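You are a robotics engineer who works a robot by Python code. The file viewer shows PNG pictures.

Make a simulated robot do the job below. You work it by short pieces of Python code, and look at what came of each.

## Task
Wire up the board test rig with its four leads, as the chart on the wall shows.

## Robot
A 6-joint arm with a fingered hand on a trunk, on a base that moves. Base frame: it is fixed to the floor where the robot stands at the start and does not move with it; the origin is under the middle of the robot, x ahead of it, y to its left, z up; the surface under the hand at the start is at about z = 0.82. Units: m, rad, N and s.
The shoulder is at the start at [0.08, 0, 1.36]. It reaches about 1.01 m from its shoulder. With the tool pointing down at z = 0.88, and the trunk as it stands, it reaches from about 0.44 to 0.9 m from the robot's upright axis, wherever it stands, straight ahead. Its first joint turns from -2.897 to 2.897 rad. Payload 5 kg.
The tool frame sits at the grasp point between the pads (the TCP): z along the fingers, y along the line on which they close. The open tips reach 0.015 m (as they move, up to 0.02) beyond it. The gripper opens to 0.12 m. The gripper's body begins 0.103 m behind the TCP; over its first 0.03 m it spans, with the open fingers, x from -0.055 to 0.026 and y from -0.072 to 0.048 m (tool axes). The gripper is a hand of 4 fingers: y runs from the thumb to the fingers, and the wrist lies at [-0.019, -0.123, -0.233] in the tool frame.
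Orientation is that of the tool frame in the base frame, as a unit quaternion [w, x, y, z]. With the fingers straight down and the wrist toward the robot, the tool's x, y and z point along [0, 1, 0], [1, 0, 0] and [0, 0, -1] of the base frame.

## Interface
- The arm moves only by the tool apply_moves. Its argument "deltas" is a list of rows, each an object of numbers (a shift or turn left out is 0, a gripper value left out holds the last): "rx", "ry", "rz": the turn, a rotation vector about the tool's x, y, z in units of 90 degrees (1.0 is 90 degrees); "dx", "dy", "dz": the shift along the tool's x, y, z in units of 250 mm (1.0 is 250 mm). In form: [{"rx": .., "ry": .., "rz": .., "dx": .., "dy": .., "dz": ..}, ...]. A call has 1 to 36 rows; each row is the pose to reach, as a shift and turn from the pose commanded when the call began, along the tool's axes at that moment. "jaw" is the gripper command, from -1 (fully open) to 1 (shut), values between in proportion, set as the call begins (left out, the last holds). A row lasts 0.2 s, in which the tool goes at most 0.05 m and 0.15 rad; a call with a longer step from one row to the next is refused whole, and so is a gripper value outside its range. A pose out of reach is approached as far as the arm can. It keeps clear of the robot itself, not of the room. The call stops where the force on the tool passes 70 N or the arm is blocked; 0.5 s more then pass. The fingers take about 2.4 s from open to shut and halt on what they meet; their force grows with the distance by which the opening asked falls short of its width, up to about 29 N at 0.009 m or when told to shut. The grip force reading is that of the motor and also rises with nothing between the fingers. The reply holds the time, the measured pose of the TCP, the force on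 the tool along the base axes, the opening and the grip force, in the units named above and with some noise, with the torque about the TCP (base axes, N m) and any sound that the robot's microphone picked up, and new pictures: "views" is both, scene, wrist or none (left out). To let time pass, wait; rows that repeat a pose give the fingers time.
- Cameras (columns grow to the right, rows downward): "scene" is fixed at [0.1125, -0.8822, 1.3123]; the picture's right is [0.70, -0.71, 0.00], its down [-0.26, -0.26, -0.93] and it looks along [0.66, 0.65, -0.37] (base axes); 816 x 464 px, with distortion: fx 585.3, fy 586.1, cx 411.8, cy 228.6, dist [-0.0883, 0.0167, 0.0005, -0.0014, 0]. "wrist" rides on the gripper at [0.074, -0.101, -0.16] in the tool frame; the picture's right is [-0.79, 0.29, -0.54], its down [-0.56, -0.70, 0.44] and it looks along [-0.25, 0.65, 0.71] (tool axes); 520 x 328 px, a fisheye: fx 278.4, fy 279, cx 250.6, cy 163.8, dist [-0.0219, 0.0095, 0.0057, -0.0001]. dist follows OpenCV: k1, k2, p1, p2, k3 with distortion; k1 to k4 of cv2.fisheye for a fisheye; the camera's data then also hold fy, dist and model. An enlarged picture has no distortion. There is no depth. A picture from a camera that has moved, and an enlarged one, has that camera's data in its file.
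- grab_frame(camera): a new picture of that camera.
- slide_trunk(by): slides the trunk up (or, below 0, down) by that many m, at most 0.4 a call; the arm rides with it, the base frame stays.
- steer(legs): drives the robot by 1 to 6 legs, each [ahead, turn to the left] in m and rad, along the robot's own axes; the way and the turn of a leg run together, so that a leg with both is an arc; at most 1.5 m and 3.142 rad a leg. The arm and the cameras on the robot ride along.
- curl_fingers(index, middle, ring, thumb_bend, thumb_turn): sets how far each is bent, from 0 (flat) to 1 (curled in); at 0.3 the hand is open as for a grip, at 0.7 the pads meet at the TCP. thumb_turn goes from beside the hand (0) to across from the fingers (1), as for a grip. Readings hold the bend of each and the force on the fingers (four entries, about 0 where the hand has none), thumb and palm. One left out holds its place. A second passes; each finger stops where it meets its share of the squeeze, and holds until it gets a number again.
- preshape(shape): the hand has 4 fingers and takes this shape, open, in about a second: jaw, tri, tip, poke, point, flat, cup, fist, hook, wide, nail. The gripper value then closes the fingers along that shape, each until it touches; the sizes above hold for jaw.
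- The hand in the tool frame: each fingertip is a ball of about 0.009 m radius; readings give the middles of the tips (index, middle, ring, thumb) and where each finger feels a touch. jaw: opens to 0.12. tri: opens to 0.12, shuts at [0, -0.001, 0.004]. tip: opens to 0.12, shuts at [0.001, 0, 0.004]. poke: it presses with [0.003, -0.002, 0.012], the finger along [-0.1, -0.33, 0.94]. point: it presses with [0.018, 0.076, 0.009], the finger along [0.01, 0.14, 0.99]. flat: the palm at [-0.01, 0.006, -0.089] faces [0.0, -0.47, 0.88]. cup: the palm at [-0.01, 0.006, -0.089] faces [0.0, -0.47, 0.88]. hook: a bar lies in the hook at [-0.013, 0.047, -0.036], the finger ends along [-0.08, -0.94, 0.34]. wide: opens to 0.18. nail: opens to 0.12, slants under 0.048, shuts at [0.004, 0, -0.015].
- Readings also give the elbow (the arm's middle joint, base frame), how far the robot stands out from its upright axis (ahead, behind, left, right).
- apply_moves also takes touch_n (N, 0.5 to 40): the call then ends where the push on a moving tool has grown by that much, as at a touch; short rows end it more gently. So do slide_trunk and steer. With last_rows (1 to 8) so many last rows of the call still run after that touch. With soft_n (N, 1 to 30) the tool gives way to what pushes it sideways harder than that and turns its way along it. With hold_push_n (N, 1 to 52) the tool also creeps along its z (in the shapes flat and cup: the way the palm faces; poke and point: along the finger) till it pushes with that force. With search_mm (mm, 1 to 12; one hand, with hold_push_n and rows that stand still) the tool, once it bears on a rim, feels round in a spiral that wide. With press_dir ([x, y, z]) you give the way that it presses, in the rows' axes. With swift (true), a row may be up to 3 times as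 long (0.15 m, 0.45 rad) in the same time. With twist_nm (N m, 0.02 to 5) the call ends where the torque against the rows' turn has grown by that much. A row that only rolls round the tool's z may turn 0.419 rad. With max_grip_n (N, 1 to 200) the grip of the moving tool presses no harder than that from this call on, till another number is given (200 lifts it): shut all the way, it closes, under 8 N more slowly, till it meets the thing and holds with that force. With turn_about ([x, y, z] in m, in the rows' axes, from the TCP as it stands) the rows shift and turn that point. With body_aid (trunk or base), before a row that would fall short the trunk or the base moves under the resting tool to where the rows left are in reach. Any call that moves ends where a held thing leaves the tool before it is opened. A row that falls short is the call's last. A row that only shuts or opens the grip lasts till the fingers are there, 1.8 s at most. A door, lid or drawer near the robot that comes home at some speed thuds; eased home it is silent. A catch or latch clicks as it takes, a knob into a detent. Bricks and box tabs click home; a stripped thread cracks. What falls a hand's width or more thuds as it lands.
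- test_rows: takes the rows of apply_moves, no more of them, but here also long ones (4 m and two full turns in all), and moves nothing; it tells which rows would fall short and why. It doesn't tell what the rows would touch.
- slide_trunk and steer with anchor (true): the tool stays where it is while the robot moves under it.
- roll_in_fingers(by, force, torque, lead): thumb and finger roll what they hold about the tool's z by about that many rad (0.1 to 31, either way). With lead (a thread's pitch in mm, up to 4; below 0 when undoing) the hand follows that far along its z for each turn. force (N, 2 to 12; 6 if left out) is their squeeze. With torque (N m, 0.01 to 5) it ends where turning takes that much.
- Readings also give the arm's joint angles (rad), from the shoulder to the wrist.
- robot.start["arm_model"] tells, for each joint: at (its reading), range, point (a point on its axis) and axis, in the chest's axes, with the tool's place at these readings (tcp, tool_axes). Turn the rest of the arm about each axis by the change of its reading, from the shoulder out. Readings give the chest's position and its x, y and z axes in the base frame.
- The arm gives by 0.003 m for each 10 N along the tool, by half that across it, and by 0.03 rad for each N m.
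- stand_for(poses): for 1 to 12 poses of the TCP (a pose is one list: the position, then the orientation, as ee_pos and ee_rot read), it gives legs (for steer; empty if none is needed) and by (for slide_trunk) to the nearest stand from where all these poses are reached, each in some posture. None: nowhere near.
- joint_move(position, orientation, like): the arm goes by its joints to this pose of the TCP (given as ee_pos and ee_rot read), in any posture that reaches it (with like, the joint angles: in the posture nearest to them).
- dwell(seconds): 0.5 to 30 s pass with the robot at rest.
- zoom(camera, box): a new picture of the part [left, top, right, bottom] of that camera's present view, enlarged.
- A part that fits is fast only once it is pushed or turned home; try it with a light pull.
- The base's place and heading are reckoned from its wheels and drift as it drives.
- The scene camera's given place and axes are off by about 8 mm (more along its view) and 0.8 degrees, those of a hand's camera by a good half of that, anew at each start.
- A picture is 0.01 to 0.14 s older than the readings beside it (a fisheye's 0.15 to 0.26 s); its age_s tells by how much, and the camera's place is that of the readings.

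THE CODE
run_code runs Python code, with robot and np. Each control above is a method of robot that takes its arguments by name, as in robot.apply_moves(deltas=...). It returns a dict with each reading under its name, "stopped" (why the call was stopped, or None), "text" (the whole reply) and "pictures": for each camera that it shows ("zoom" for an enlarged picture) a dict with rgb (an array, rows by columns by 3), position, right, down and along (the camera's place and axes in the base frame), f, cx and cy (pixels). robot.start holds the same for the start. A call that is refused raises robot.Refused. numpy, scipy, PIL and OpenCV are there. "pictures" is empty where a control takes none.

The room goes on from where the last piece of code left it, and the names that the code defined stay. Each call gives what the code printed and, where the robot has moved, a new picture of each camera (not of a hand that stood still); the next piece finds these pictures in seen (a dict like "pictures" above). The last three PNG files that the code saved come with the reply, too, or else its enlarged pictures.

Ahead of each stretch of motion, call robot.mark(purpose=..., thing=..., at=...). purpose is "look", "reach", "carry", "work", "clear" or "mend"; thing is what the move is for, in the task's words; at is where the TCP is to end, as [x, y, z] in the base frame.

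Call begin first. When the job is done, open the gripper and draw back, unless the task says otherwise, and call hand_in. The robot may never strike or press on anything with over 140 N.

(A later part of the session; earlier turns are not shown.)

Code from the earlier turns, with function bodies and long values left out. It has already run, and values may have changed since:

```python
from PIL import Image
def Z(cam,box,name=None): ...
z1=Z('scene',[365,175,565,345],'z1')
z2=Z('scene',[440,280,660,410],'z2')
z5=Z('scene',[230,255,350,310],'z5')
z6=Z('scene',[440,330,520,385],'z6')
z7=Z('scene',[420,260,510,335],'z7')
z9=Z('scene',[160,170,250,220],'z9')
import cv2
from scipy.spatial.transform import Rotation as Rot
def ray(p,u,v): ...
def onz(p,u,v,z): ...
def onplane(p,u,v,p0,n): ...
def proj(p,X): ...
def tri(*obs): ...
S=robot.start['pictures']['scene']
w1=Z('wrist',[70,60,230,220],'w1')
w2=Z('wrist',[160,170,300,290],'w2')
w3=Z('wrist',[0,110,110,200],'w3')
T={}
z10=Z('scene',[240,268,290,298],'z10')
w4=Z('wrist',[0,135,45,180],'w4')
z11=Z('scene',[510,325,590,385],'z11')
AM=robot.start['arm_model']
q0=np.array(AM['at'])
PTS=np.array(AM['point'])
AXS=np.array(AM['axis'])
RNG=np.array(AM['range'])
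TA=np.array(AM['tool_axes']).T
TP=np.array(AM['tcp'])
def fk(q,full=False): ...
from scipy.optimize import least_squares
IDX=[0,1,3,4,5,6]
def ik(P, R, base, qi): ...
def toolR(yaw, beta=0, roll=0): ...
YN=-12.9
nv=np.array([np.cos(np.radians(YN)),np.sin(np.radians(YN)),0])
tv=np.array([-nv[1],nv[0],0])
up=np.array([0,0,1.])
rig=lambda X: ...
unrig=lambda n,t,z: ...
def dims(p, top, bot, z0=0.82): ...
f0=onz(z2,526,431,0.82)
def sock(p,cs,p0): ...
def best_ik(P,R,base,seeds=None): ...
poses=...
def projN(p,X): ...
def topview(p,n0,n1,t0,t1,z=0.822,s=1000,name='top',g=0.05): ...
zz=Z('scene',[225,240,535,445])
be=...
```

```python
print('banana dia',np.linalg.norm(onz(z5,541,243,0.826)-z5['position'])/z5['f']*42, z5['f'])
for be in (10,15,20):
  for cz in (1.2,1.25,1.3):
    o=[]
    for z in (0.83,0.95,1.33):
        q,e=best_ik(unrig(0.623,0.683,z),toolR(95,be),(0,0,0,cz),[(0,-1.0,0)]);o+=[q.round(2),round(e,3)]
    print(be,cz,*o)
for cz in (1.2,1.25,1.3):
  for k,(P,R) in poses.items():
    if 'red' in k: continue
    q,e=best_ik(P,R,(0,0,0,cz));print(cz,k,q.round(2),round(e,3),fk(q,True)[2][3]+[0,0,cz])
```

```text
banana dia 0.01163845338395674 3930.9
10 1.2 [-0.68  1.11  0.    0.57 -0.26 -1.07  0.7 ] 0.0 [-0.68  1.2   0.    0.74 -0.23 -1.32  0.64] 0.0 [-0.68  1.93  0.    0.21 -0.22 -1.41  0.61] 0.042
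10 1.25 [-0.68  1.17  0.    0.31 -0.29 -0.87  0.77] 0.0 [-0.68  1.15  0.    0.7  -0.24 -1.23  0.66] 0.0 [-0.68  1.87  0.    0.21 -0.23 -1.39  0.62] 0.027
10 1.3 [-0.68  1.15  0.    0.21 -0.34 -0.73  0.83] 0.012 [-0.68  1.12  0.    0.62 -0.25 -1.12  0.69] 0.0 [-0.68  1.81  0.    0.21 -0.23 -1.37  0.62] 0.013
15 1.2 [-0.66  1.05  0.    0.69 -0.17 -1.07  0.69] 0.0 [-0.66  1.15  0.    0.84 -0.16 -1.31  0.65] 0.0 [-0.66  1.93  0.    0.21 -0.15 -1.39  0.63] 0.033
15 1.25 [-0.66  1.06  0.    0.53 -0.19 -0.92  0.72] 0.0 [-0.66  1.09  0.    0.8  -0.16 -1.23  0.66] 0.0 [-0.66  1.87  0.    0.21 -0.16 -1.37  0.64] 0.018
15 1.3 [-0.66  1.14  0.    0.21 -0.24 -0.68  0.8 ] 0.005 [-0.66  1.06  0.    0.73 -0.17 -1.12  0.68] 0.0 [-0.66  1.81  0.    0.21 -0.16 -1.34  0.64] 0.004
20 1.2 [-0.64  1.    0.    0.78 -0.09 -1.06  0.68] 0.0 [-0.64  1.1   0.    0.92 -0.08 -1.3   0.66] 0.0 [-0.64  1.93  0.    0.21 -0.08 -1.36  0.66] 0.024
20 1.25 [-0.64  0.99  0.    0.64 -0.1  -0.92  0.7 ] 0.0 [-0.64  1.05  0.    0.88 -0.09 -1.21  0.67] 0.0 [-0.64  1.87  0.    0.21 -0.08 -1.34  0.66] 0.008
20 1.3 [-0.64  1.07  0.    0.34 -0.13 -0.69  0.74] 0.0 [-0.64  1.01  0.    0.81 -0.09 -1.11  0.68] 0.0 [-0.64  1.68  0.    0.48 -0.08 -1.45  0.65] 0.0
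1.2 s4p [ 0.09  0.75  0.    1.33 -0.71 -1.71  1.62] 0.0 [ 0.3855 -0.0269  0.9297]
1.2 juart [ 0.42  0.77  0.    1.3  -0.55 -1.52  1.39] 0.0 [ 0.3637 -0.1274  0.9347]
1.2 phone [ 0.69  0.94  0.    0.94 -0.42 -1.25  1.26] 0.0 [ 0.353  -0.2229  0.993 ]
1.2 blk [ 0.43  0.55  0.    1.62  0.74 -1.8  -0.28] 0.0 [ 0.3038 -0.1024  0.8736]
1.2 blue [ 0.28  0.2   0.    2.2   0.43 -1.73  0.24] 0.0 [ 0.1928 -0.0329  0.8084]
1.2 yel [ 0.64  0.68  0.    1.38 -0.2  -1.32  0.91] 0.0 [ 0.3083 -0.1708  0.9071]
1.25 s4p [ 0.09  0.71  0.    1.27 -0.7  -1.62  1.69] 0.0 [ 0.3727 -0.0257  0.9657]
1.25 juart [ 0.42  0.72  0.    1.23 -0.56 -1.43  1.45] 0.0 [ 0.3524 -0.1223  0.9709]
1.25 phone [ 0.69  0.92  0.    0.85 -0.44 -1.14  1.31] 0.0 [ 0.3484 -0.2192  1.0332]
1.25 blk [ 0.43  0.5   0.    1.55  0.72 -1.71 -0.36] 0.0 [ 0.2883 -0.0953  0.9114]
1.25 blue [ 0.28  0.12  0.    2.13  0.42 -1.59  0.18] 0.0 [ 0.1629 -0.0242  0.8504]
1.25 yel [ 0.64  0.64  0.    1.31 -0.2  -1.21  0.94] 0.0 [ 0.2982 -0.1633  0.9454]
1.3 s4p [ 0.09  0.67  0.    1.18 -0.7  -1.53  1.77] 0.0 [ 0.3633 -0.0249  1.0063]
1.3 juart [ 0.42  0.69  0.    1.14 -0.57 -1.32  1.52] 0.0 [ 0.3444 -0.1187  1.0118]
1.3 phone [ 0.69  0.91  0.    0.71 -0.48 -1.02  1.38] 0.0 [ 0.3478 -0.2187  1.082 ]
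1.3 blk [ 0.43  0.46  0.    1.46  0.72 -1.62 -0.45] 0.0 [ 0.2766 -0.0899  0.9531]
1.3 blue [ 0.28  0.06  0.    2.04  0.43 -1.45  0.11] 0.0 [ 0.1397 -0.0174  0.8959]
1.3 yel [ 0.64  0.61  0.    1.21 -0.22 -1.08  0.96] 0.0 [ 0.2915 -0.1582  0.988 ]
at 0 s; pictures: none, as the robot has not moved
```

```python
from scipy.spatial.transform import Slerp
LAST=robot.start
def q2R(q): return Rot.from_quat([q[1],q[2],q[3],q[0]]).as_matrix()
def R2q(R):
    q=Rot.from_matrix(R).as_quat();return [float(q[3]),float(q[0]),float(q[1]),float(q[2])]
def pose(r=None):
    r=r or LAST;return np.array(r['ee_pos']),q2R(r['ee_rot'])
def show(r,extra=()):
    P,R=pose(r)
    print('t',r['clock'],'stop',r['stopped'],'rig',rig(P),'F(rig)',rig(np.array(r['contact_force'])).round(1),'M',r.get('moment'),'open',r['opening'],'grip',r['grip_force'],'q',r['joint angles'])
    for k in extra: print('  ',k,r.get(k))
    known=('clock','ee_pos','ee_rot','contact_force','moment','opening','grip_force','shape','bend','finger forces','fingertips','joint angles','elbow','trunk travel','robot x','stands out','chest')
    for l in r['text'].split('\n'):
        if l.strip() and not l.startswith(known): print('   >',l)
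def do(f,quiet=False,**k):
    global LAST
    r=f(**k);LAST=r
    if not quiet: show(r)
    return r
def row(P0,R0,P,R):
    d=R0.T@(np.array(P)-P0)/0.25;v=Rot.from_matrix(R0.T@R).as_rotvec()/(np.pi/2)
    return dict(dx=float(d[0]),dy=float(d[1]),dz=float(d[2]),rx=float(v[0]),ry=float(v[1]),rz=float(v[2]))
def path(wps,v=0.04,w=0.13,smooth=0.0,start=None,ease=True):
    # dense polyline through the waypoints, corners rounded, resampled into rows with soft start and end
    P0,R0=start or pose()
    Ps=[P0]+[np.array(p,float) for p,_ in wps];Rs=[R0]+[r for _,r in wps]
    L=[max(np.linalg.norm(Ps[i+1]-Ps[i])/v,Rot.from_matrix(Rs[i].T@Rs[i+1]).magnitude()/w,1e-3) for i in range(len(wps))]
    s=np.r_[0,np.cumsum(L)];sl=Slerp(s,Rot.from_matrix(np.array(Rs)));Ps=np.array(Ps)
    pos=lambda u:np.array([np.interp(u,s,Ps[:,j]) for j in range(3)])
    N=int(np.ceil(s[-1]+(1.5 if ease and s[-1]>2 else 0)));N=max(N,1)
    sp=np.ones(N)
    if ease and s[-1]>2: sp[0]=sp[-1]=0.45;sp[1]=min(sp[1],0.8);sp[-2]=min(sp[-2],0.8)
    us=np.cumsum(sp)/sp.sum()*s[-1];out=[]
    for u in us:
        h=min(smooth,u,s[-1]-u)
        p=np.mean([pos(x) for x in np.linspace(u-h,u+h,9)],0) if h>0 else pos(u)
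        out.append((p,sl(min(u,s[-1])).as_matrix()))
    return out
def go(wps,v=0.04,w=0.13,smooth=0.0,hold=0,quiet=False,start=None,**k):
    pl=path(wps,v,w,smooth,start);pl+= [pl[-1]]*hold
    while pl:
        P0,R0=start or pose();start=None
        part,pl=pl[:36],pl[36:]
        r=do(robot.apply_moves,quiet=quiet,deltas=[row(P0,R0,p,R) for p,R in part],**k)
        if r['stopped']: break
    return r
def check(wps,**k):
    P0,R0=pose();pl=path(wps,**k)
    st=max(1,int(np.ceil(len(pl)/35)));pl=pl[::-1][::st][::-1]
    print(len(pl),robot.test_rows(deltas=[row(P0,R0,p,R) for p,R in pl])['text'])
def save(p,name): Image.fromarray(p['rgb']).save(name+'.png')
def G(cam):
    r=robot.grab_frame(camera=cam);return r['pictures'][cam]
RED1=unrig(0.623,0.683,0.83)
robot.mark(purpose='reach',thing='red lead',at=[float(x) for x in RED1])
r=do(robot.preshape,shape='tip');print(r['fingertips'],r['bend'])
r=do(robot.slide_trunk,by=-0.11);print(r['text'])
h1=Z('scene',[310,60,500,230],'h1')
```

```text
t 0.9 stop None rig [ 0.6718 -0.2435  1.1662] F(rig) [ 0.2 -0.9 -0.4] M [0.03, -0.01, 0.03] open 0.1159 grip 0.1 q [0.796, 0.909, 0.0, 1.632, 0.494, -2.005, -0.461]
[[-0.0003, 0.0639, 0.0057], [-0.012, -0.0042, -0.0495], [-0.0331, -0.0095, -0.0635], [0.0001, -0.0704, 0.0025]] [0.32, 0.9, 0.94, 0.3, 0.97]
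t 2.8 stop None rig [ 0.6714 -0.2433  1.0553] F(rig) [-0.3  0.5  0.7] M [0.0, 0.02, 0.0] open 0.1159 grip 0.0 q [0.796, 0.904, 0.0, 1.634, 0.494, -2.002, -0.464]
clock: 2.8
ee_pos: [0.6001, -0.387, 1.0553]
ee_rot: [0.0, 0.707, 0.707, -0.001]
contact_force: [-0.2, 0.6, 0.7]
moment: [0.0, 0.02, 0.0]
opening: 0.1159
grip_force: 0.0
shape: tip
bend: [0.32, 0.93, 0.95, 0.3, 0.97]
finger forces: [0.1, 0.0, 0.0, 0.1, 0.1, 0.0]
fingertips: [[-0.0003, 0.0639, 0.0057], [-0.0116, -0.0053, -0.0565], [-0.0333, -0.009, -0.0653], [0.0001, -0.0704, 0.0025]]
joint angles: [0.796, 0.904, 0.0, 1.634, 0.494, -2.002, -0.464]
elbow: [0.3189, -0.2459, 1.0308]
trunk travel left (down, up): [-0.529, 0.311]
robot x, y, heading: [0.0004, 0.002, 0.001]
stands out: [0.676, 0.296, 0.338, 0.46]
chest position: [-0.0002, 0.0, 1.253]
chest axes: [[1.0, 0.0, 0.0002], [0.0, 1.0, -0.0001], [-0.0002, 0.0001, 1.0]]
at 3 s; pictures: scene, wrist, h1.png
```

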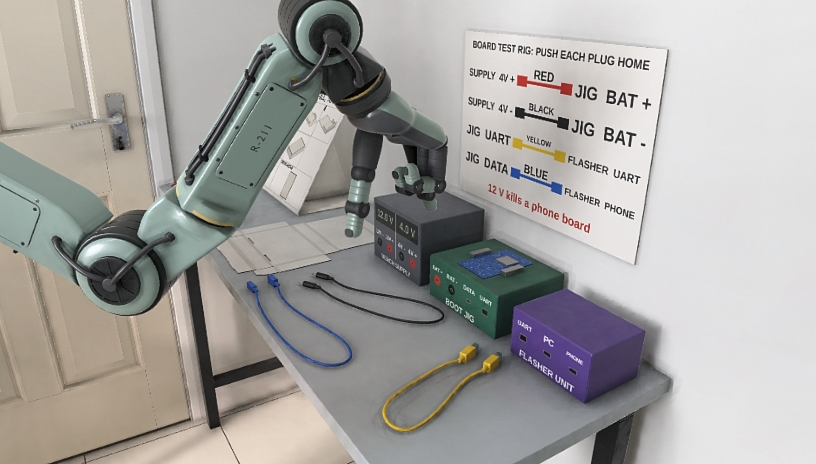

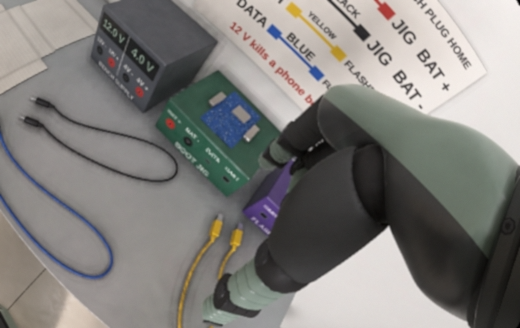

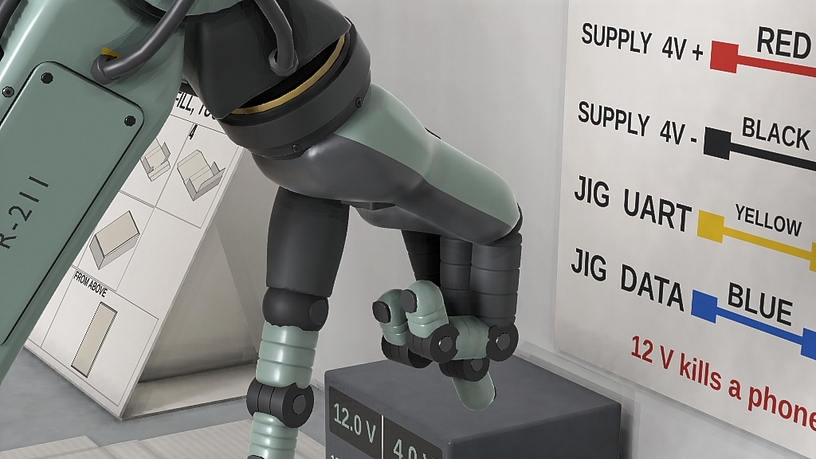

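```python
VIEWS=[]
def ZA(cam,X,half,name=None,base=None,keep=True):
    b=base or G(cam);u,v=proj(b,X);H,Wd=b['rgb'].shape[:2]
    hx=half*(816/459 if cam=='scene' else 1)
    box=[max(0,u-hx),max(0,v-half),min(Wd,u+hx),min(H,v+half)]
    p=Z(cam,[int(round(x)) for x in box],name);p['cam']=cam;p['P'],p['R']=pose();p['name']=name
    return p
SOCK0={k:T[k]+[0.003,0.006,-0.006] for k in ('s12m','s12p','s4m','s4p','batp','batm','data','juart','fuart','fpc')}
SOCK0['phone']=unrig(0.8337,-0.4053,0.8555)
def survey(tag,cam='wrist',half=45):
    b=G(cam);H,Wd=b['rgb'].shape[:2];out=[]
    for nm,ks in dict(sup=('s12m','s4p'),jig=('batp','juart'),fl=('fuart','phone')).items():
        X=(SOCK0[ks[0]]+SOCK0[ks[1]])/2;u,v=proj(b,X)
        if 10<u<Wd-10 and 10<v<H-10:
            e=np.abs(proj(b,SOCK0[ks[0]])-proj(b,SOCK0[ks[1]])).max()/2+14
            p=ZA(cam,X,max(half,e),base=b);p['tag']=tag+'_'+nm;VIEWS.append(p);out.append(p)
    return out
def sheet(ps,name):
    h=max(p['rgb'].shape[0] for p in ps)
    Image.fromarray(np.hstack([np.pad(p['rgb'],((0,h-p['rgb'].shape[0]),(0,0),(0,0))) for p in ps])).save(name+'.png')
a=survey('A')
Pg=RED1+up*0.13;Rg=toolR(95,17)
Pa,Ra=pose()
def mid(f): return Pa+(Pg-Pa)*f,Slerp([0,1],Rot.from_matrix([Ra,Rg]))(f).as_matrix()
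MID1=mid(0.27)
r=go([MID1],jaw=0.4,v=0.045);print(r['fingertips'],r['bend'])
b=survey('B')
sheet(a,'a');sheet(b,'b')
hb=ZA('scene',pose()[0]+up*0.05,60,'hb')
```

```text
t 3.7 stop None rig [ 0.674  -0.2267  1.0535] F(rig) [ 0.2  0.7 -0.3] M [0.02, -0.04, 0.01] open 0.0781 grip 0.0 q [0.773, 0.883, 0.0, 1.667, 0.49, -2.005, -0.436]
   > out of reach, approached as far as the arm can: row 2 (row 2: joint 5 at its end (1 is at the shoulder); short by 0.032 m and 0.017 rad)
   > joints allow a turn about the tool's z of: [0.698, 0.0]
[[0.0007, 0.045, 0.0056], [-0.0116, -0.0053, -0.0565], [-0.0333, -0.009, -0.0653], [0.0, -0.0509, 0.0041]] [0.45, 0.93, 0.95, 0.42, 0.99]
at 4 s; pictures: scene, wrist, a.png, b.png, hb.png
```

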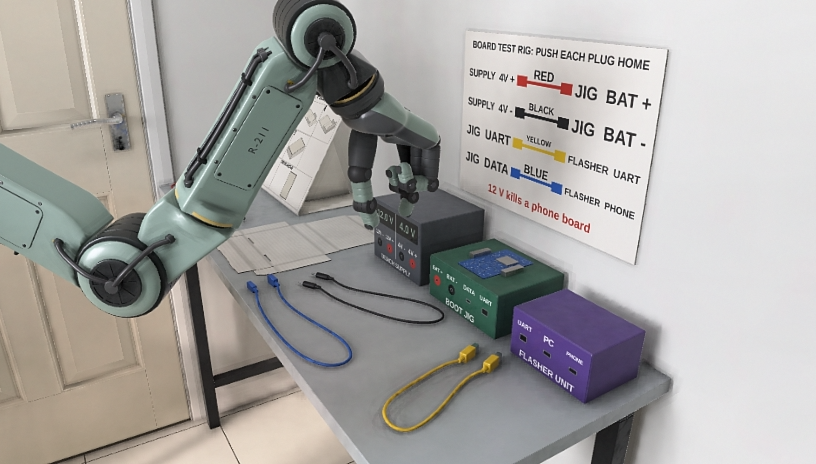

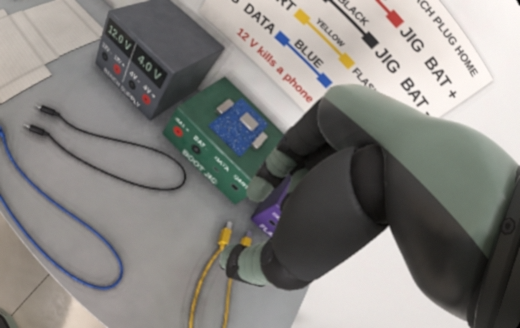

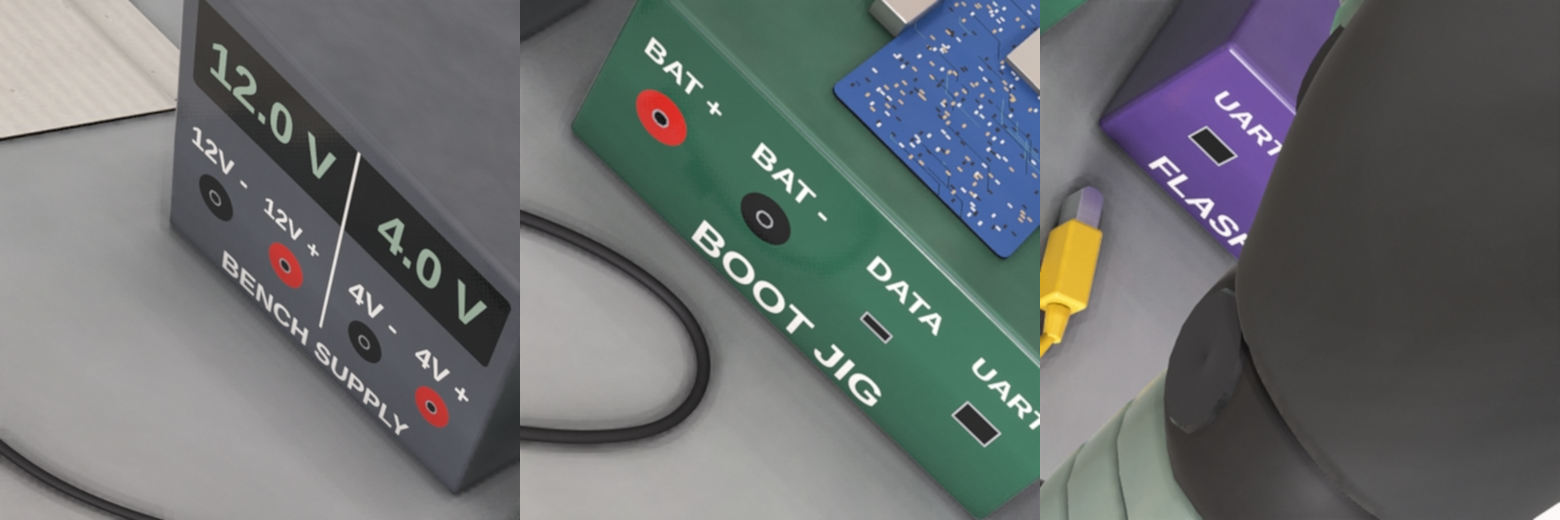

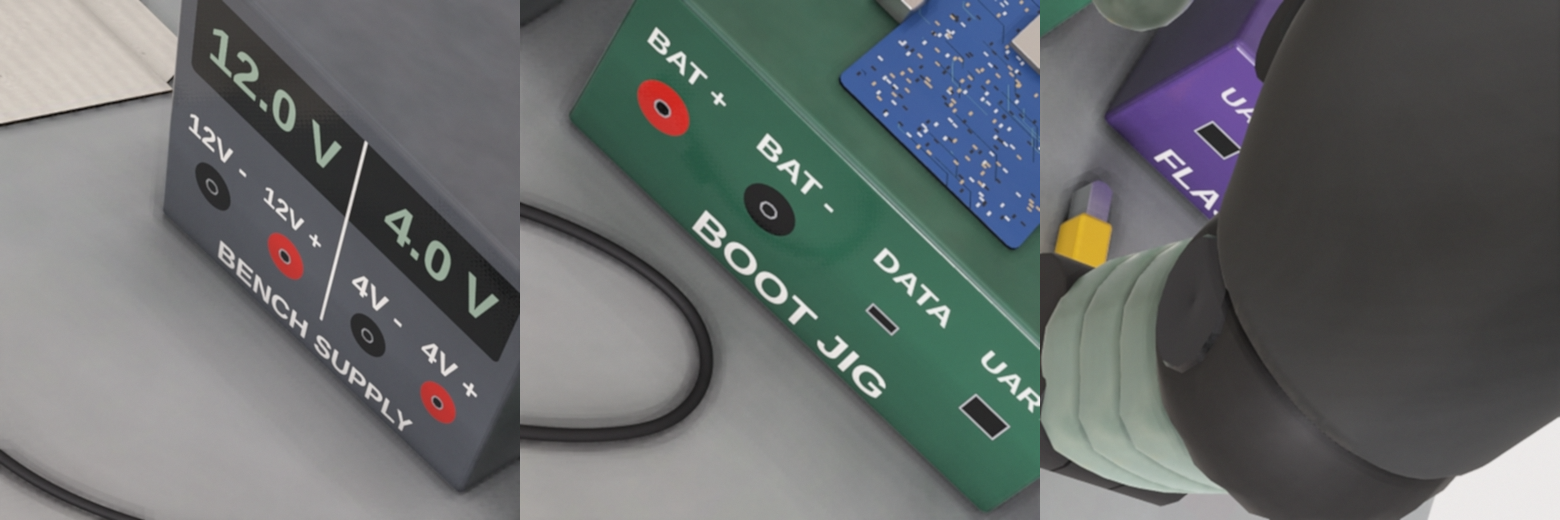

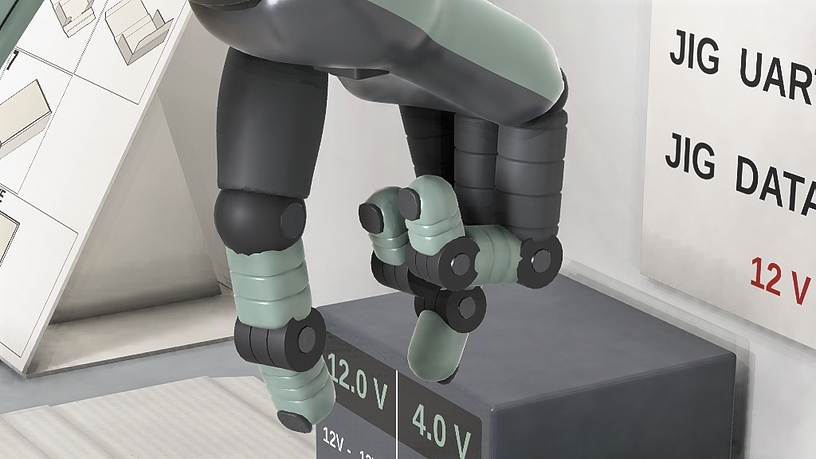

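```python
def basenow(r=None):
    r=r or LAST;c=r['chest position'];ax=r['chest axes'][0]
    return (c[0],c[1],np.arctan2(ax[1],ax[0]),c[2])
def ikpath(wps,v=0.04,w=0.13,smooth=0.0,base=None,start=None,qs=None,verbose=False):
    base=base or basenow();q=np.array(qs if qs is not None else LAST['joint angles']);Q=[];E=[]
    for p,R in path(wps,v,w,smooth,start):
        q,e=ik(p,R,base,q);Q.append(q);E.append(e)
        if verbose: print(rig(p),q.round(2),round(e,4))
    Q=np.array(Q)
    print('rows',len(Q),'maxerr %.4f'%max(E),'qmin',Q.min(0).round(2),'qmax',Q.max(0).round(2),'maxstep %.2f'%(np.abs(np.diff(Q,axis=0)).max() if len(Q)>1 else 0))
    return max(E),Q
M1=(unrig(0.69,-0.08,0.99),toolR(90,6));M2=(unrig(0.68,0.22,0.96),toolR(92,12));M3=(Pg-up*0.02,Rg)
_=ikpath([M1,M2,M3],v=0.045,verbose=True)
```

```text
[ 0.676  -0.209   1.0458] [ 0.75  0.86  0.    1.68  0.48 -2.   -0.41] 0.0
[ 0.6794 -0.1774  1.0321] [ 0.7   0.82  0.    1.72  0.47 -1.99 -0.37] 0.0
[ 0.6837 -0.1379  1.0151] [ 0.64  0.78  0.    1.76  0.45 -1.98 -0.32] 0.0
[ 0.688  -0.0985  0.998 ] [ 0.58  0.73  0.    1.78  0.43 -1.95 -0.27] 0.0
[ 0.6892 -0.0571  0.9877] [ 0.51  0.7   0.    1.81  0.41 -1.94 -0.21] 0.0
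[ 0.6878 -0.0141  0.9834] [ 0.44  0.67  0.    1.85  0.38 -1.93 -0.16] 0.0
[0.6864 0.0288 0.9791] [ 0.36  0.65  0.    1.87  0.35 -1.92 -0.1 ] 0.0
[0.6849 0.0718 0.9748] [ 0.28  0.63  0.    1.89  0.32 -1.91 -0.05] 0.0
[0.6835 0.1148 0.9705] [ 0.21  0.62  0.    1.89  0.29 -1.88  0.01] 0.0
[0.6821 0.1578 0.9662] [ 0.13  0.62  0.    1.88  0.25 -1.86  0.06] 0.0
[0.6806 0.2008 0.9619] [ 0.05  0.62  0.    1.86  0.22 -1.82  0.11] 0.0
[0.6771 0.2437 0.959 ] [-0.03  0.62  0.    1.83  0.18 -1.79  0.16] 0.0
[0.6718 0.2866 0.9571] [-0.1   0.63  0.    1.8   0.14 -1.77  0.21] 0.0
[0.6665 0.3294 0.9553] [-0.18  0.65  0.    1.76  0.1  -1.73  0.26] 0.0
[0.6613 0.3723 0.9534] [-0.25  0.67  0.    1.71  0.07 -1.7   0.31] 0.0
[0.656  0.4151 0.9516] [-0.32  0.69  0.    1.64  0.03 -1.65  0.36] 0.0
[0.6507 0.458  0.9497] [-0.38  0.73  0.    1.56  0.   -1.61  0.41] 0.0
[0.6454 0.5008 0.9479] [-0.44  0.77  0.    1.47 -0.03 -1.55  0.45] 0.0
[0.6401 0.5437 0.946 ] [-0.5   0.82  0.    1.36 -0.05 -1.49  0.5 ] 0.0
[0.6349 0.5866 0.9442] [-0.55  0.88  0.    1.23 -0.08 -1.42  0.55] 0.0
[0.6296 0.6294 0.9423] [-0.6   0.95  0.    1.08 -0.1  -1.33  0.6 ] 0.0
[0.6254 0.6637 0.9408] [-0.63  1.02  0.    0.93 -0.12 -1.25  0.64] 0.0
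[0.623 0.683 0.94 ] [-0.65  1.06  0.    0.82 -0.13 -1.19  0.67] 0.0
rows 23 maxerr 0.0000 qmin [-0.65  0.62  0.    0.82 -0.13 -2.   -0.41] qmax [ 0.75  1.06  0.    1.89  0.48 -1.19  0.67] maxstep 0.15
at 4 s; pictures: none, as the robot has not moved
```

```python
r=go([M1],jaw=0.4,v=0.045);print(r['fingertips'],r['bend'])
c=survey('C');wC=G('wrist')
hc=ZA('scene',pose()[0]+up*0.04,55,'hc')
if not r['stopped'] and 'out of reach' not in r['text']:
    r=go([M2],v=0.045);print(r['fingertips'],r['bend'])
    d=survey('D');wD=G('wrist')
    sheet(c+d,'cd')
    r=go([M3],v=0.045)
    wr=ZA('wrist',RED1,50,'wr')
```

```text
t 6.2 stop None rig [ 0.6889 -0.0807  0.988 ] F(rig) [ 0.   0.  -0.9] M [0.0, -0.03, 0.0] open 0.0379 grip 0.1 q [0.55, 0.709, 0.0, 1.794, 0.421, -1.937, -0.244]
   > joints allow a turn about the tool's z of: [0.698, -0.524]
[[0.0001, 0.028, 0.0049], [-0.0112, -0.004, -0.0557], [-0.0332, -0.0091, -0.066], [0.0001, -0.0285, 0.003]] [0.58, 0.93, 0.95, 0.57, 1.0]
t 8.4 stop None rig [0.6787 0.2208 0.9601] F(rig) [ 0.1 -1.1 -0.8] M [-0.01, 0.01, -0.01] open 0.0379 grip 0.1 q [0.016, 0.618, 0.0, 1.848, 0.206, -1.81, 0.129]
   > joints allow a turn about the tool's z of: [0.698, -1.396]
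[[0.0001, 0.028, 0.0049], [-0.0112, -0.004, -0.0557], [-0.0332, -0.0091, -0.066], [0.0001, -0.0285, 0.003]] [0.58, 0.93, 0.95, 0.57, 1.0]
t 11.4 stop None rig [0.6241 0.6826 0.9418] F(rig) [ 0.4 -0.3  0.4] M [0.06, -0.02, 0.0] open 0.038 grip 0.1 q [-0.649, 1.07, 0.0, 0.819, -0.134, -1.201, 0.67]
   > joints allow a turn about the tool's z of: [0.349, -1.047]
at 11 s; pictures: scene, wrist, hc.png, wr.png
```

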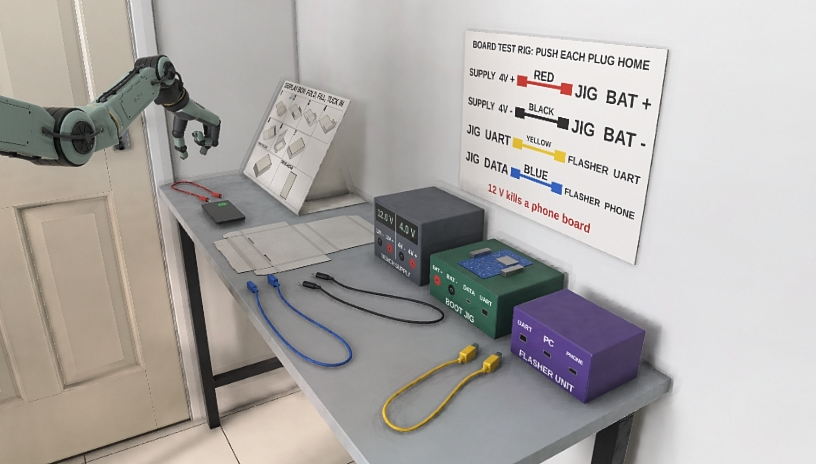

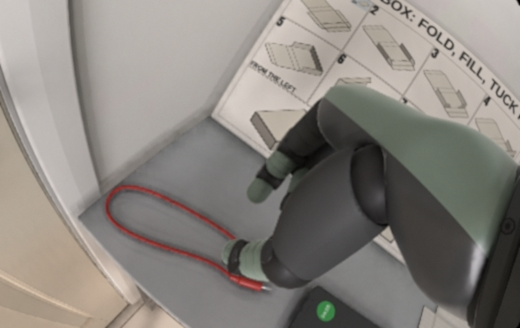

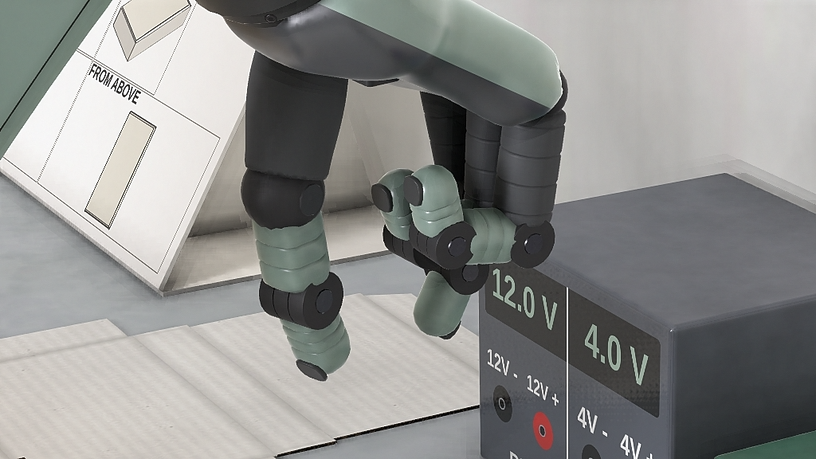

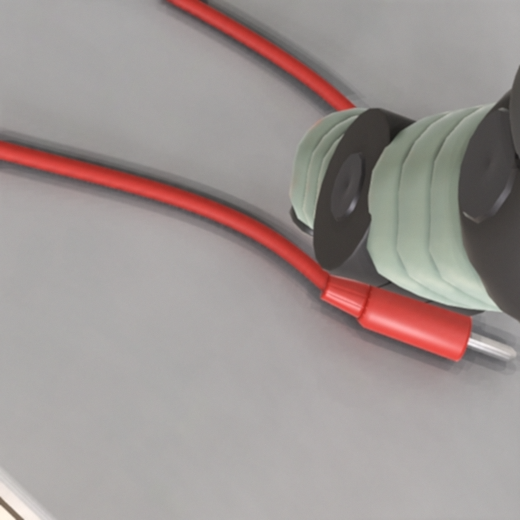

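```python
sC=[Z('scene',b_) for b_ in ([365,195,435,290],[420,260,510,335],[505,310,595,400])]
for p in sC: p['cam']='scene'
for p in (w1,w2,w3,w4): p['cam']='wrist';p['P'],p['R']=pose(robot.start)
w1['tag']='w1';w2['tag']='w2'
def rect(p,c,half=0.014,s=5000,n=None,hz=None):
    n=nv if n is None else n;t=np.cross(up,n);hz=hz or half
    a=np.arange(half,-half-1e-9,-1/s);b=np.arange(hz,-hz-1e-9,-1/s);A,B=np.meshgrid(a,b)
    X=c+A.reshape(-1,1)*t+B.reshape(-1,1)*up
    uv=projN(p,X).reshape(*A.shape,2).astype(np.float32)
    return cv2.remap(p['rgb'],uv[...,0],uv[...,1],cv2.INTER_CUBIC)
def ring_tmpl(kind,s=5000):
    R=0.0115;k=int(R*s);im=np.zeros((8*(2*k+1),)*2,np.float32);c=im.shape[0]/2-0.5
    yy,xx=(np.indices(im.shape)-c)/8/s
    if kind=='ban':
        r=np.hypot(xx,yy);im=((r>0.0023)&(r<0.0031)).astype(np.float32);k2=int(0.0045*s)
    else:
        w_,h_=kind;im=((abs(xx)<w_/2+0.0003)&(abs(yy)<h_/2+0.0003)&~((abs(xx)<w_/2-0.0004)&(abs(yy)<h_/2-0.0004))).astype(np.float32);k2=int(0.0095*s)
    im=cv2.GaussianBlur(cv2.resize(im,(2*k+1,)*2,interpolation=cv2.INTER_AREA),(0,0),1.2)
    if kind!='ban':
        kx=int((kind[0]/2+0.0015)*s);ky=int((kind[1]/2+0.0015)*s);return im[k-ky:k+ky+1,k-kx:k+kx+1]
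    return im[k-k2:k+k2+1,k-k2:k+k2+1]
KIND=dict(s12m='ban',s12p='ban',s4m='ban',s4p='ban',batp='ban',batm='ban',data=(0.0103,0.0047),juart=(0.0135,0.0097),fuart=(0.0135,0.0097),fpc=(0.0138,0.0062),phone=(0.0138,0.0062))
def findsock(p,k,c,half=0.019):
    s=5000;im=rect(p,c,half,s);g=im.min(2).astype(np.float32);tm=ring_tmpl(KIND[k],s)
    m=cv2.matchTemplate(g,tm,cv2.TM_CCOEFF_NORMED);_,sc,_,(x,y)=cv2.minMaxLoc(m)
    dx=dy=0
    if 0<x<m.shape[1]-1: dx=0.5*(m[y,x-1]-m[y,x+1])/(m[y,x-1]-2*m[y,x]+m[y,x+1])
    if 0<y<m.shape[0]-1: dy=0.5*(m[y-1,x]-m[y+1,x])/(m[y-1,x]-2*m[y,x]+m[y+1,x])
    x=x+dx+tm.shape[1]//2;y=y+dy+tm.shape[0]//2
    X=c+(half-x/s)*tv+(half-y/s)*up
    im=im.copy();cv2.drawMarker(im,(int(round(x)),int(round(y))),(0,255,255),0,10)
    return proj(p,X),sc,im
OBS=[];ims=[]
for p in sC+[w1,w2]+VIEWS:
    for k,c0 in SOCK0.items():
        u,v=proj(p,c0);H,Wd=p['rgb'].shape[:2]
        if not(15<u<Wd-15 and 15<v<H-15): continue
        uv,sc,im=findsock(p,k,c0)
        cv2.putText(im,'%s %s %.2f'%(p.get('tag','S'),k,sc),(2,12),0,0.45,(255,255,0));ims.append(im)
        OBS.append([p,k,uv,sc])
def grid(ims,name,nc=9):
    ims=list(ims)
    while len(ims)%nc: ims.append(np.zeros_like(ims[0]))
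    Image.fromarray(np.vstack([np.hstack(ims[i:i+nc]) for i in range(0,len(ims),nc)])).save(name+'.png')
grid(ims,'g')
sr=ZA('scene',RED1+up*0.06,60,'sr')
```

```text
at 11 s; pictures: g.png, sr.png
```

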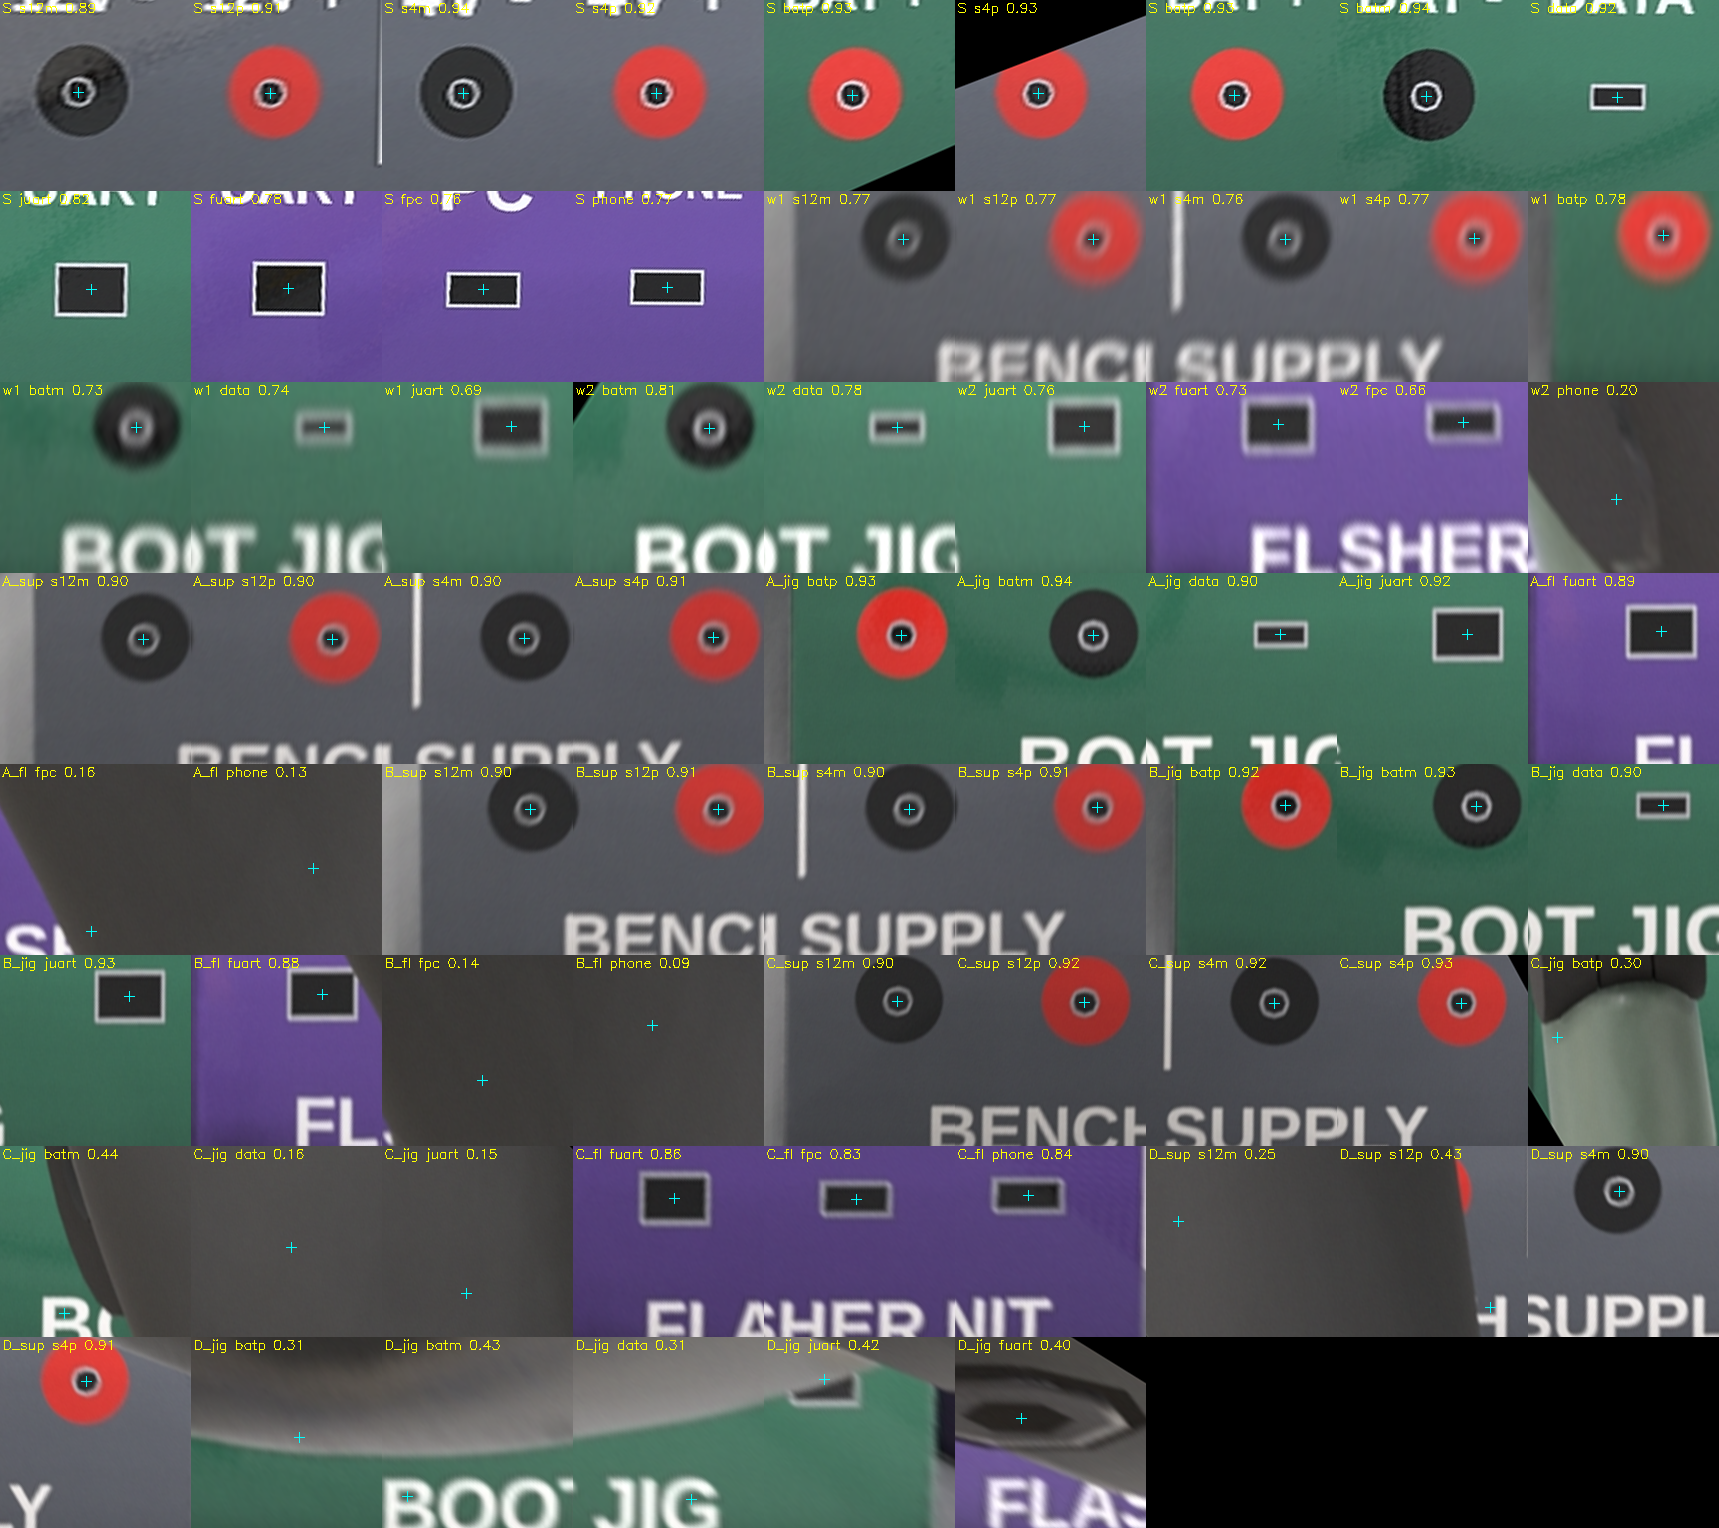

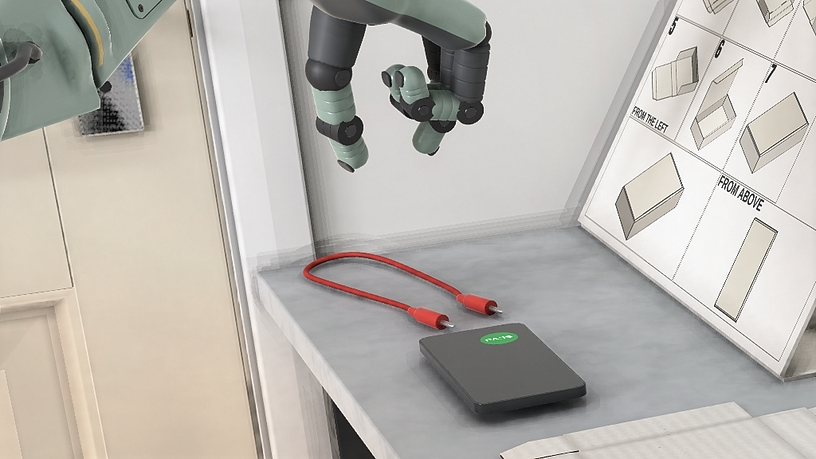

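```python
def tipsW(r=None):
    r=r or LAST;P,R=pose(r);return [P+R@np.array(t) for t in r['fingertips']]
def circ(im,p,X,r=0.009,col=(0,255,255),sc=1):
    d=X-p['position'];D=np.linalg.norm(d);d/=D;e1=np.cross(d,[0.3,0.2,1]);e1/=np.linalg.norm(e1);e2=np.cross(d,e1)
    a=np.linspace(0,2*np.pi,36);uv=projN(p,X+r*(np.outer(np.cos(a),e1)+np.outer(np.sin(a),e2)))
    for u,v in uv: cv2.circle(im,(int(round(u*sc)),int(round(v*sc))),1,col,-1)
tw=tipsW()
f1=ZA('scene',(tw[0]+tw[3])/2,20,None);im=f1['rgb'].copy()
for i in (0,3): circ(im,f1,tw[i]);print(proj(f1,tw[i]))
Image.fromarray(im).save('f1.png')
f2=ZA('wrist',(tw[0]+tw[3])/2,55,None);im=f2['rgb'].copy()
for i in (0,3): circ(im,f2,tw[i]);print(proj(f2,tw[i]))
Image.fromarray(im).save('f2.png')
tc=[hc['P']+hc['R']@np.array(t) for t in LAST['fingertips']];im=hc['rgb'].copy()
for i in (0,3): circ(im,hc,tc[i]);print(proj(hc,tc[i]))
Image.fromarray(im).save('f3.png')
```

```text
[520.6491 205.7782]
[298.1619 245.2864]
[306.3304 114.7568]
[209.7924 401.1458]
[468.521 325.805]
[352.2694 359.7283]
at 11 s; pictures: f1.png, f2.png, f3.png
```

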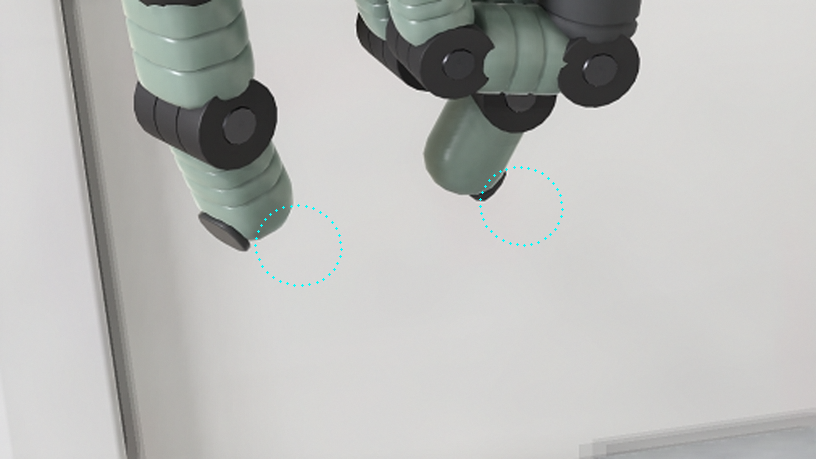

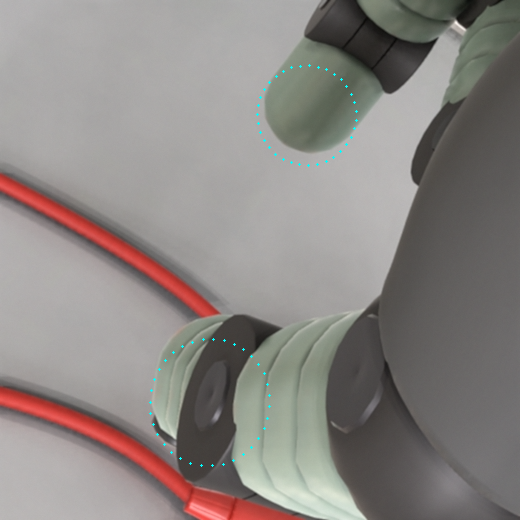

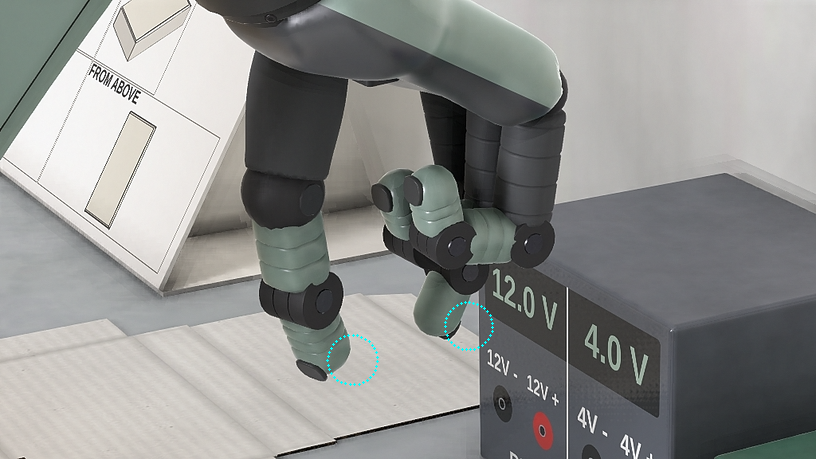

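```python
KN=[] # known points: (picture, world X, uv, sigma m)
KN+=[(f1,tw[0],(465,155),0.001),(f1,tw[3],(250,200),0.001),(hc,tc[0],(439,311),0.001),(hc,tc[3],(323,349),0.001)]
KN+=[(hb,hb['P']+hb['R']@[0.0007,0.045,0.0056],(438,351),0.001),(hb,hb['P']+hb['R']@[0,-0.0509,0.0041],(303,398),0.001)]
KN+=[(f2,tw[0],(312,103),0.0005)]
OB=[(p,k,uv,0.0003 if p['cam']=='scene' else 0.0004) for p,k,uv,sc in OBS if sc>0.6]
sr2=ZA('scene',RED1,14,'sr2');wr2=ZA('wrist',RED1+[0,-0.005,0],40,'wr2')
CAL=dict(scene=np.zeros(6),wrist=np.zeros(6))
def cor(p,cal=None):
    cal=cal or CAL
    cam=p.get('cam') or ('scene' if abs(p['position'][1]+0.8822)<1e-3 else 'wrist')
    c=cal[cam];M=np.c_[p['right'],p['down'],p['along']];U,_,Vt=np.linalg.svd(M);M=U@Vt
    q=dict(p);M2=M@Rot.from_rotvec(c[3:]).as_matrix()
    q['position']=np.array(p['position'])+M@c[:3];q['right'],q['down'],q['along']=M2.T
    return q
PT={k:np.array(v) for k,v in SOCK0.items()}
def resid(pc,X,uv):
    o,d=ray(pc,*uv);e=X-o;e=e-d*(e@d);return np.array([e@pc['right'],e@pc['down']])
def BA(verbose=True):
    ks=sorted({k for _,k,_,_ in OB})
    for k in ks:
        if k not in PT: PT[k]=tri(*[(cor(p),*uv) for p,kk,uv,_ in OB if kk==k])[0]
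    key=lambda p:tuple(np.round(p['P'],3)) if p['cam']=='wrist' else None
    vk=sorted({key(p) for p,_,_,_ in OB if p['cam']=='wrist'});vi={k:i for i,k in enumerate(vk)}
    def pre(p,uv):
        M=np.c_[p['right'],p['down'],p['along']];U,_,Vt=np.linalg.svd(M);M=U@Vt
        o,d=ray(p,*uv);return np.array(p['position']),M,M.T@d
    A=[(pre(p,uv),p['cam'],ks.index(k),s,vi.get(key(p))) for p,k,uv,s in OB]
    B=[(pre(p,uv),p['cam'],X,s) for p,X,uv,s in KN]
    def f(x):
        cal=dict(scene=x[:6],wrist=x[6:12]);Rm={c:Rot.from_rotvec(cal[c][3:]).as_matrix() for c in cal}
        Pn=x[12:12+3*len(ks)].reshape(-1,3);V=x[12+3*len(ks):].reshape(-1,6);out=[]
        for (o,M,d),cam,i,s,j in A:
            e=M.T@(Pn[i]-o)-cal[cam][:3];dd=Rm[cam]@d
            if j is not None: e=e-V[j,:3];dd=dd+np.cross(V[j,3:],dd)
            out.append((e-dd*(e@dd))/s)
        for (o,M,d),cam,X,s in B:
            e=M.T@(X-o)-cal[cam][:3];dd=Rm[cam]@d;out.append((e-dd*(e@dd))/s)
        return np.r_[np.concatenate(out),x[:3]/0.007,x[3:6]/0.009,x[6:9]/0.0035,x[9:12]/0.005,(V[:,:3]/0.0004).ravel(),(V[:,3:]/0.0008).ravel()]
    x0=np.r_[CAL['scene'],CAL['wrist'],np.concatenate([PT[k] for k in ks]),np.zeros(6*len(vk))]
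    s=least_squares(f,x0,x_scale=0.001,loss='soft_l1',f_scale=2.0);x=s.x
    CAL['scene']=x[:6];CAL['wrist']=x[6:12];C=np.sqrt(np.diag(np.linalg.inv(s.jac.T@s.jac)))
    for i,k in enumerate(ks): PT[k]=x[12+3*i:15+3*i]
    if verbose:
        print('scene',x[:6],C[:6]);print('wrist',x[6:12],C[6:12])
        r=np.linalg.norm(s.fun[:3*(len(A)+len(B))].reshape(-1,3),axis=1);print('rms',np.sqrt((r[:len(A)]**2).mean()).round(2),'max',r[:len(A)].max().round(1),'known',r[len(A):].round(1))
        for i,k in enumerate(ks): print(k,rig(PT[k]),C[12+3*i:15+3*i])
BA()
for n,a in dict(sup_bl=(z1,164,214),sup_br=(z1,286,298),jig_br=(z2,208,204),fl_br=(z2,526,431)).items():
    print(n,rig(onplane(cor(a[0]),a[1],a[2],PT['batp'],nv)))
```

```text
scene [ 0.0029  0.0028 -0.0154 -0.0022  0.0099 -0.0094] [0.0024 0.0029 0.0058 0.0032 0.0025 0.0035]
wrist [-0.0022  0.003   0.0056  0.0014  0.0069  0.0011] [0.0008 0.0009 0.0017 0.0033 0.0026 0.0011]
rms 0.4 max 1.0 known [ 1.9  1.2  0.5  2.  11.8 11.3  0.2]
batm [ 0.8425 -0.1437  0.8536] [0.0017 0.0007 0.0019]
batp [ 0.8421 -0.1016  0.854 ] [0.0016 0.0007 0.0018]
data [ 0.843  -0.1898  0.8531] [0.0018 0.0007 0.002 ]
fpc [ 0.8448 -0.3691  0.8508] [0.0023 0.0012 0.0026]
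fuart [ 0.8443 -0.3206  0.8515] [0.0021 0.001  0.0024]
juart [ 0.8434 -0.232   0.8527] [0.0019 0.0008 0.0022]
phone [ 0.8454 -0.4178  0.8502] [0.0024 0.0015 0.0028]
s12m [0.8406 0.097  0.8558] [0.0014 0.001  0.0015]
s12p [0.8409 0.0592 0.8555] [0.0014 0.0009 0.0015]
s4m [0.8412 0.0153 0.8551] [0.0014 0.0008 0.0016]
s4p [ 0.8414 -0.0227  0.8548] [0.0015 0.0007 0.0016]
sup_bl [0.8421 0.1209 0.8178]
sup_br [ 0.8421 -0.0498  0.8198]
jig_br [ 0.8421 -0.2609  0.8182]
fl_br [ 0.8421 -0.4487  0.8177]
at 11 s; pictures: sr2.png, wr2.png
```

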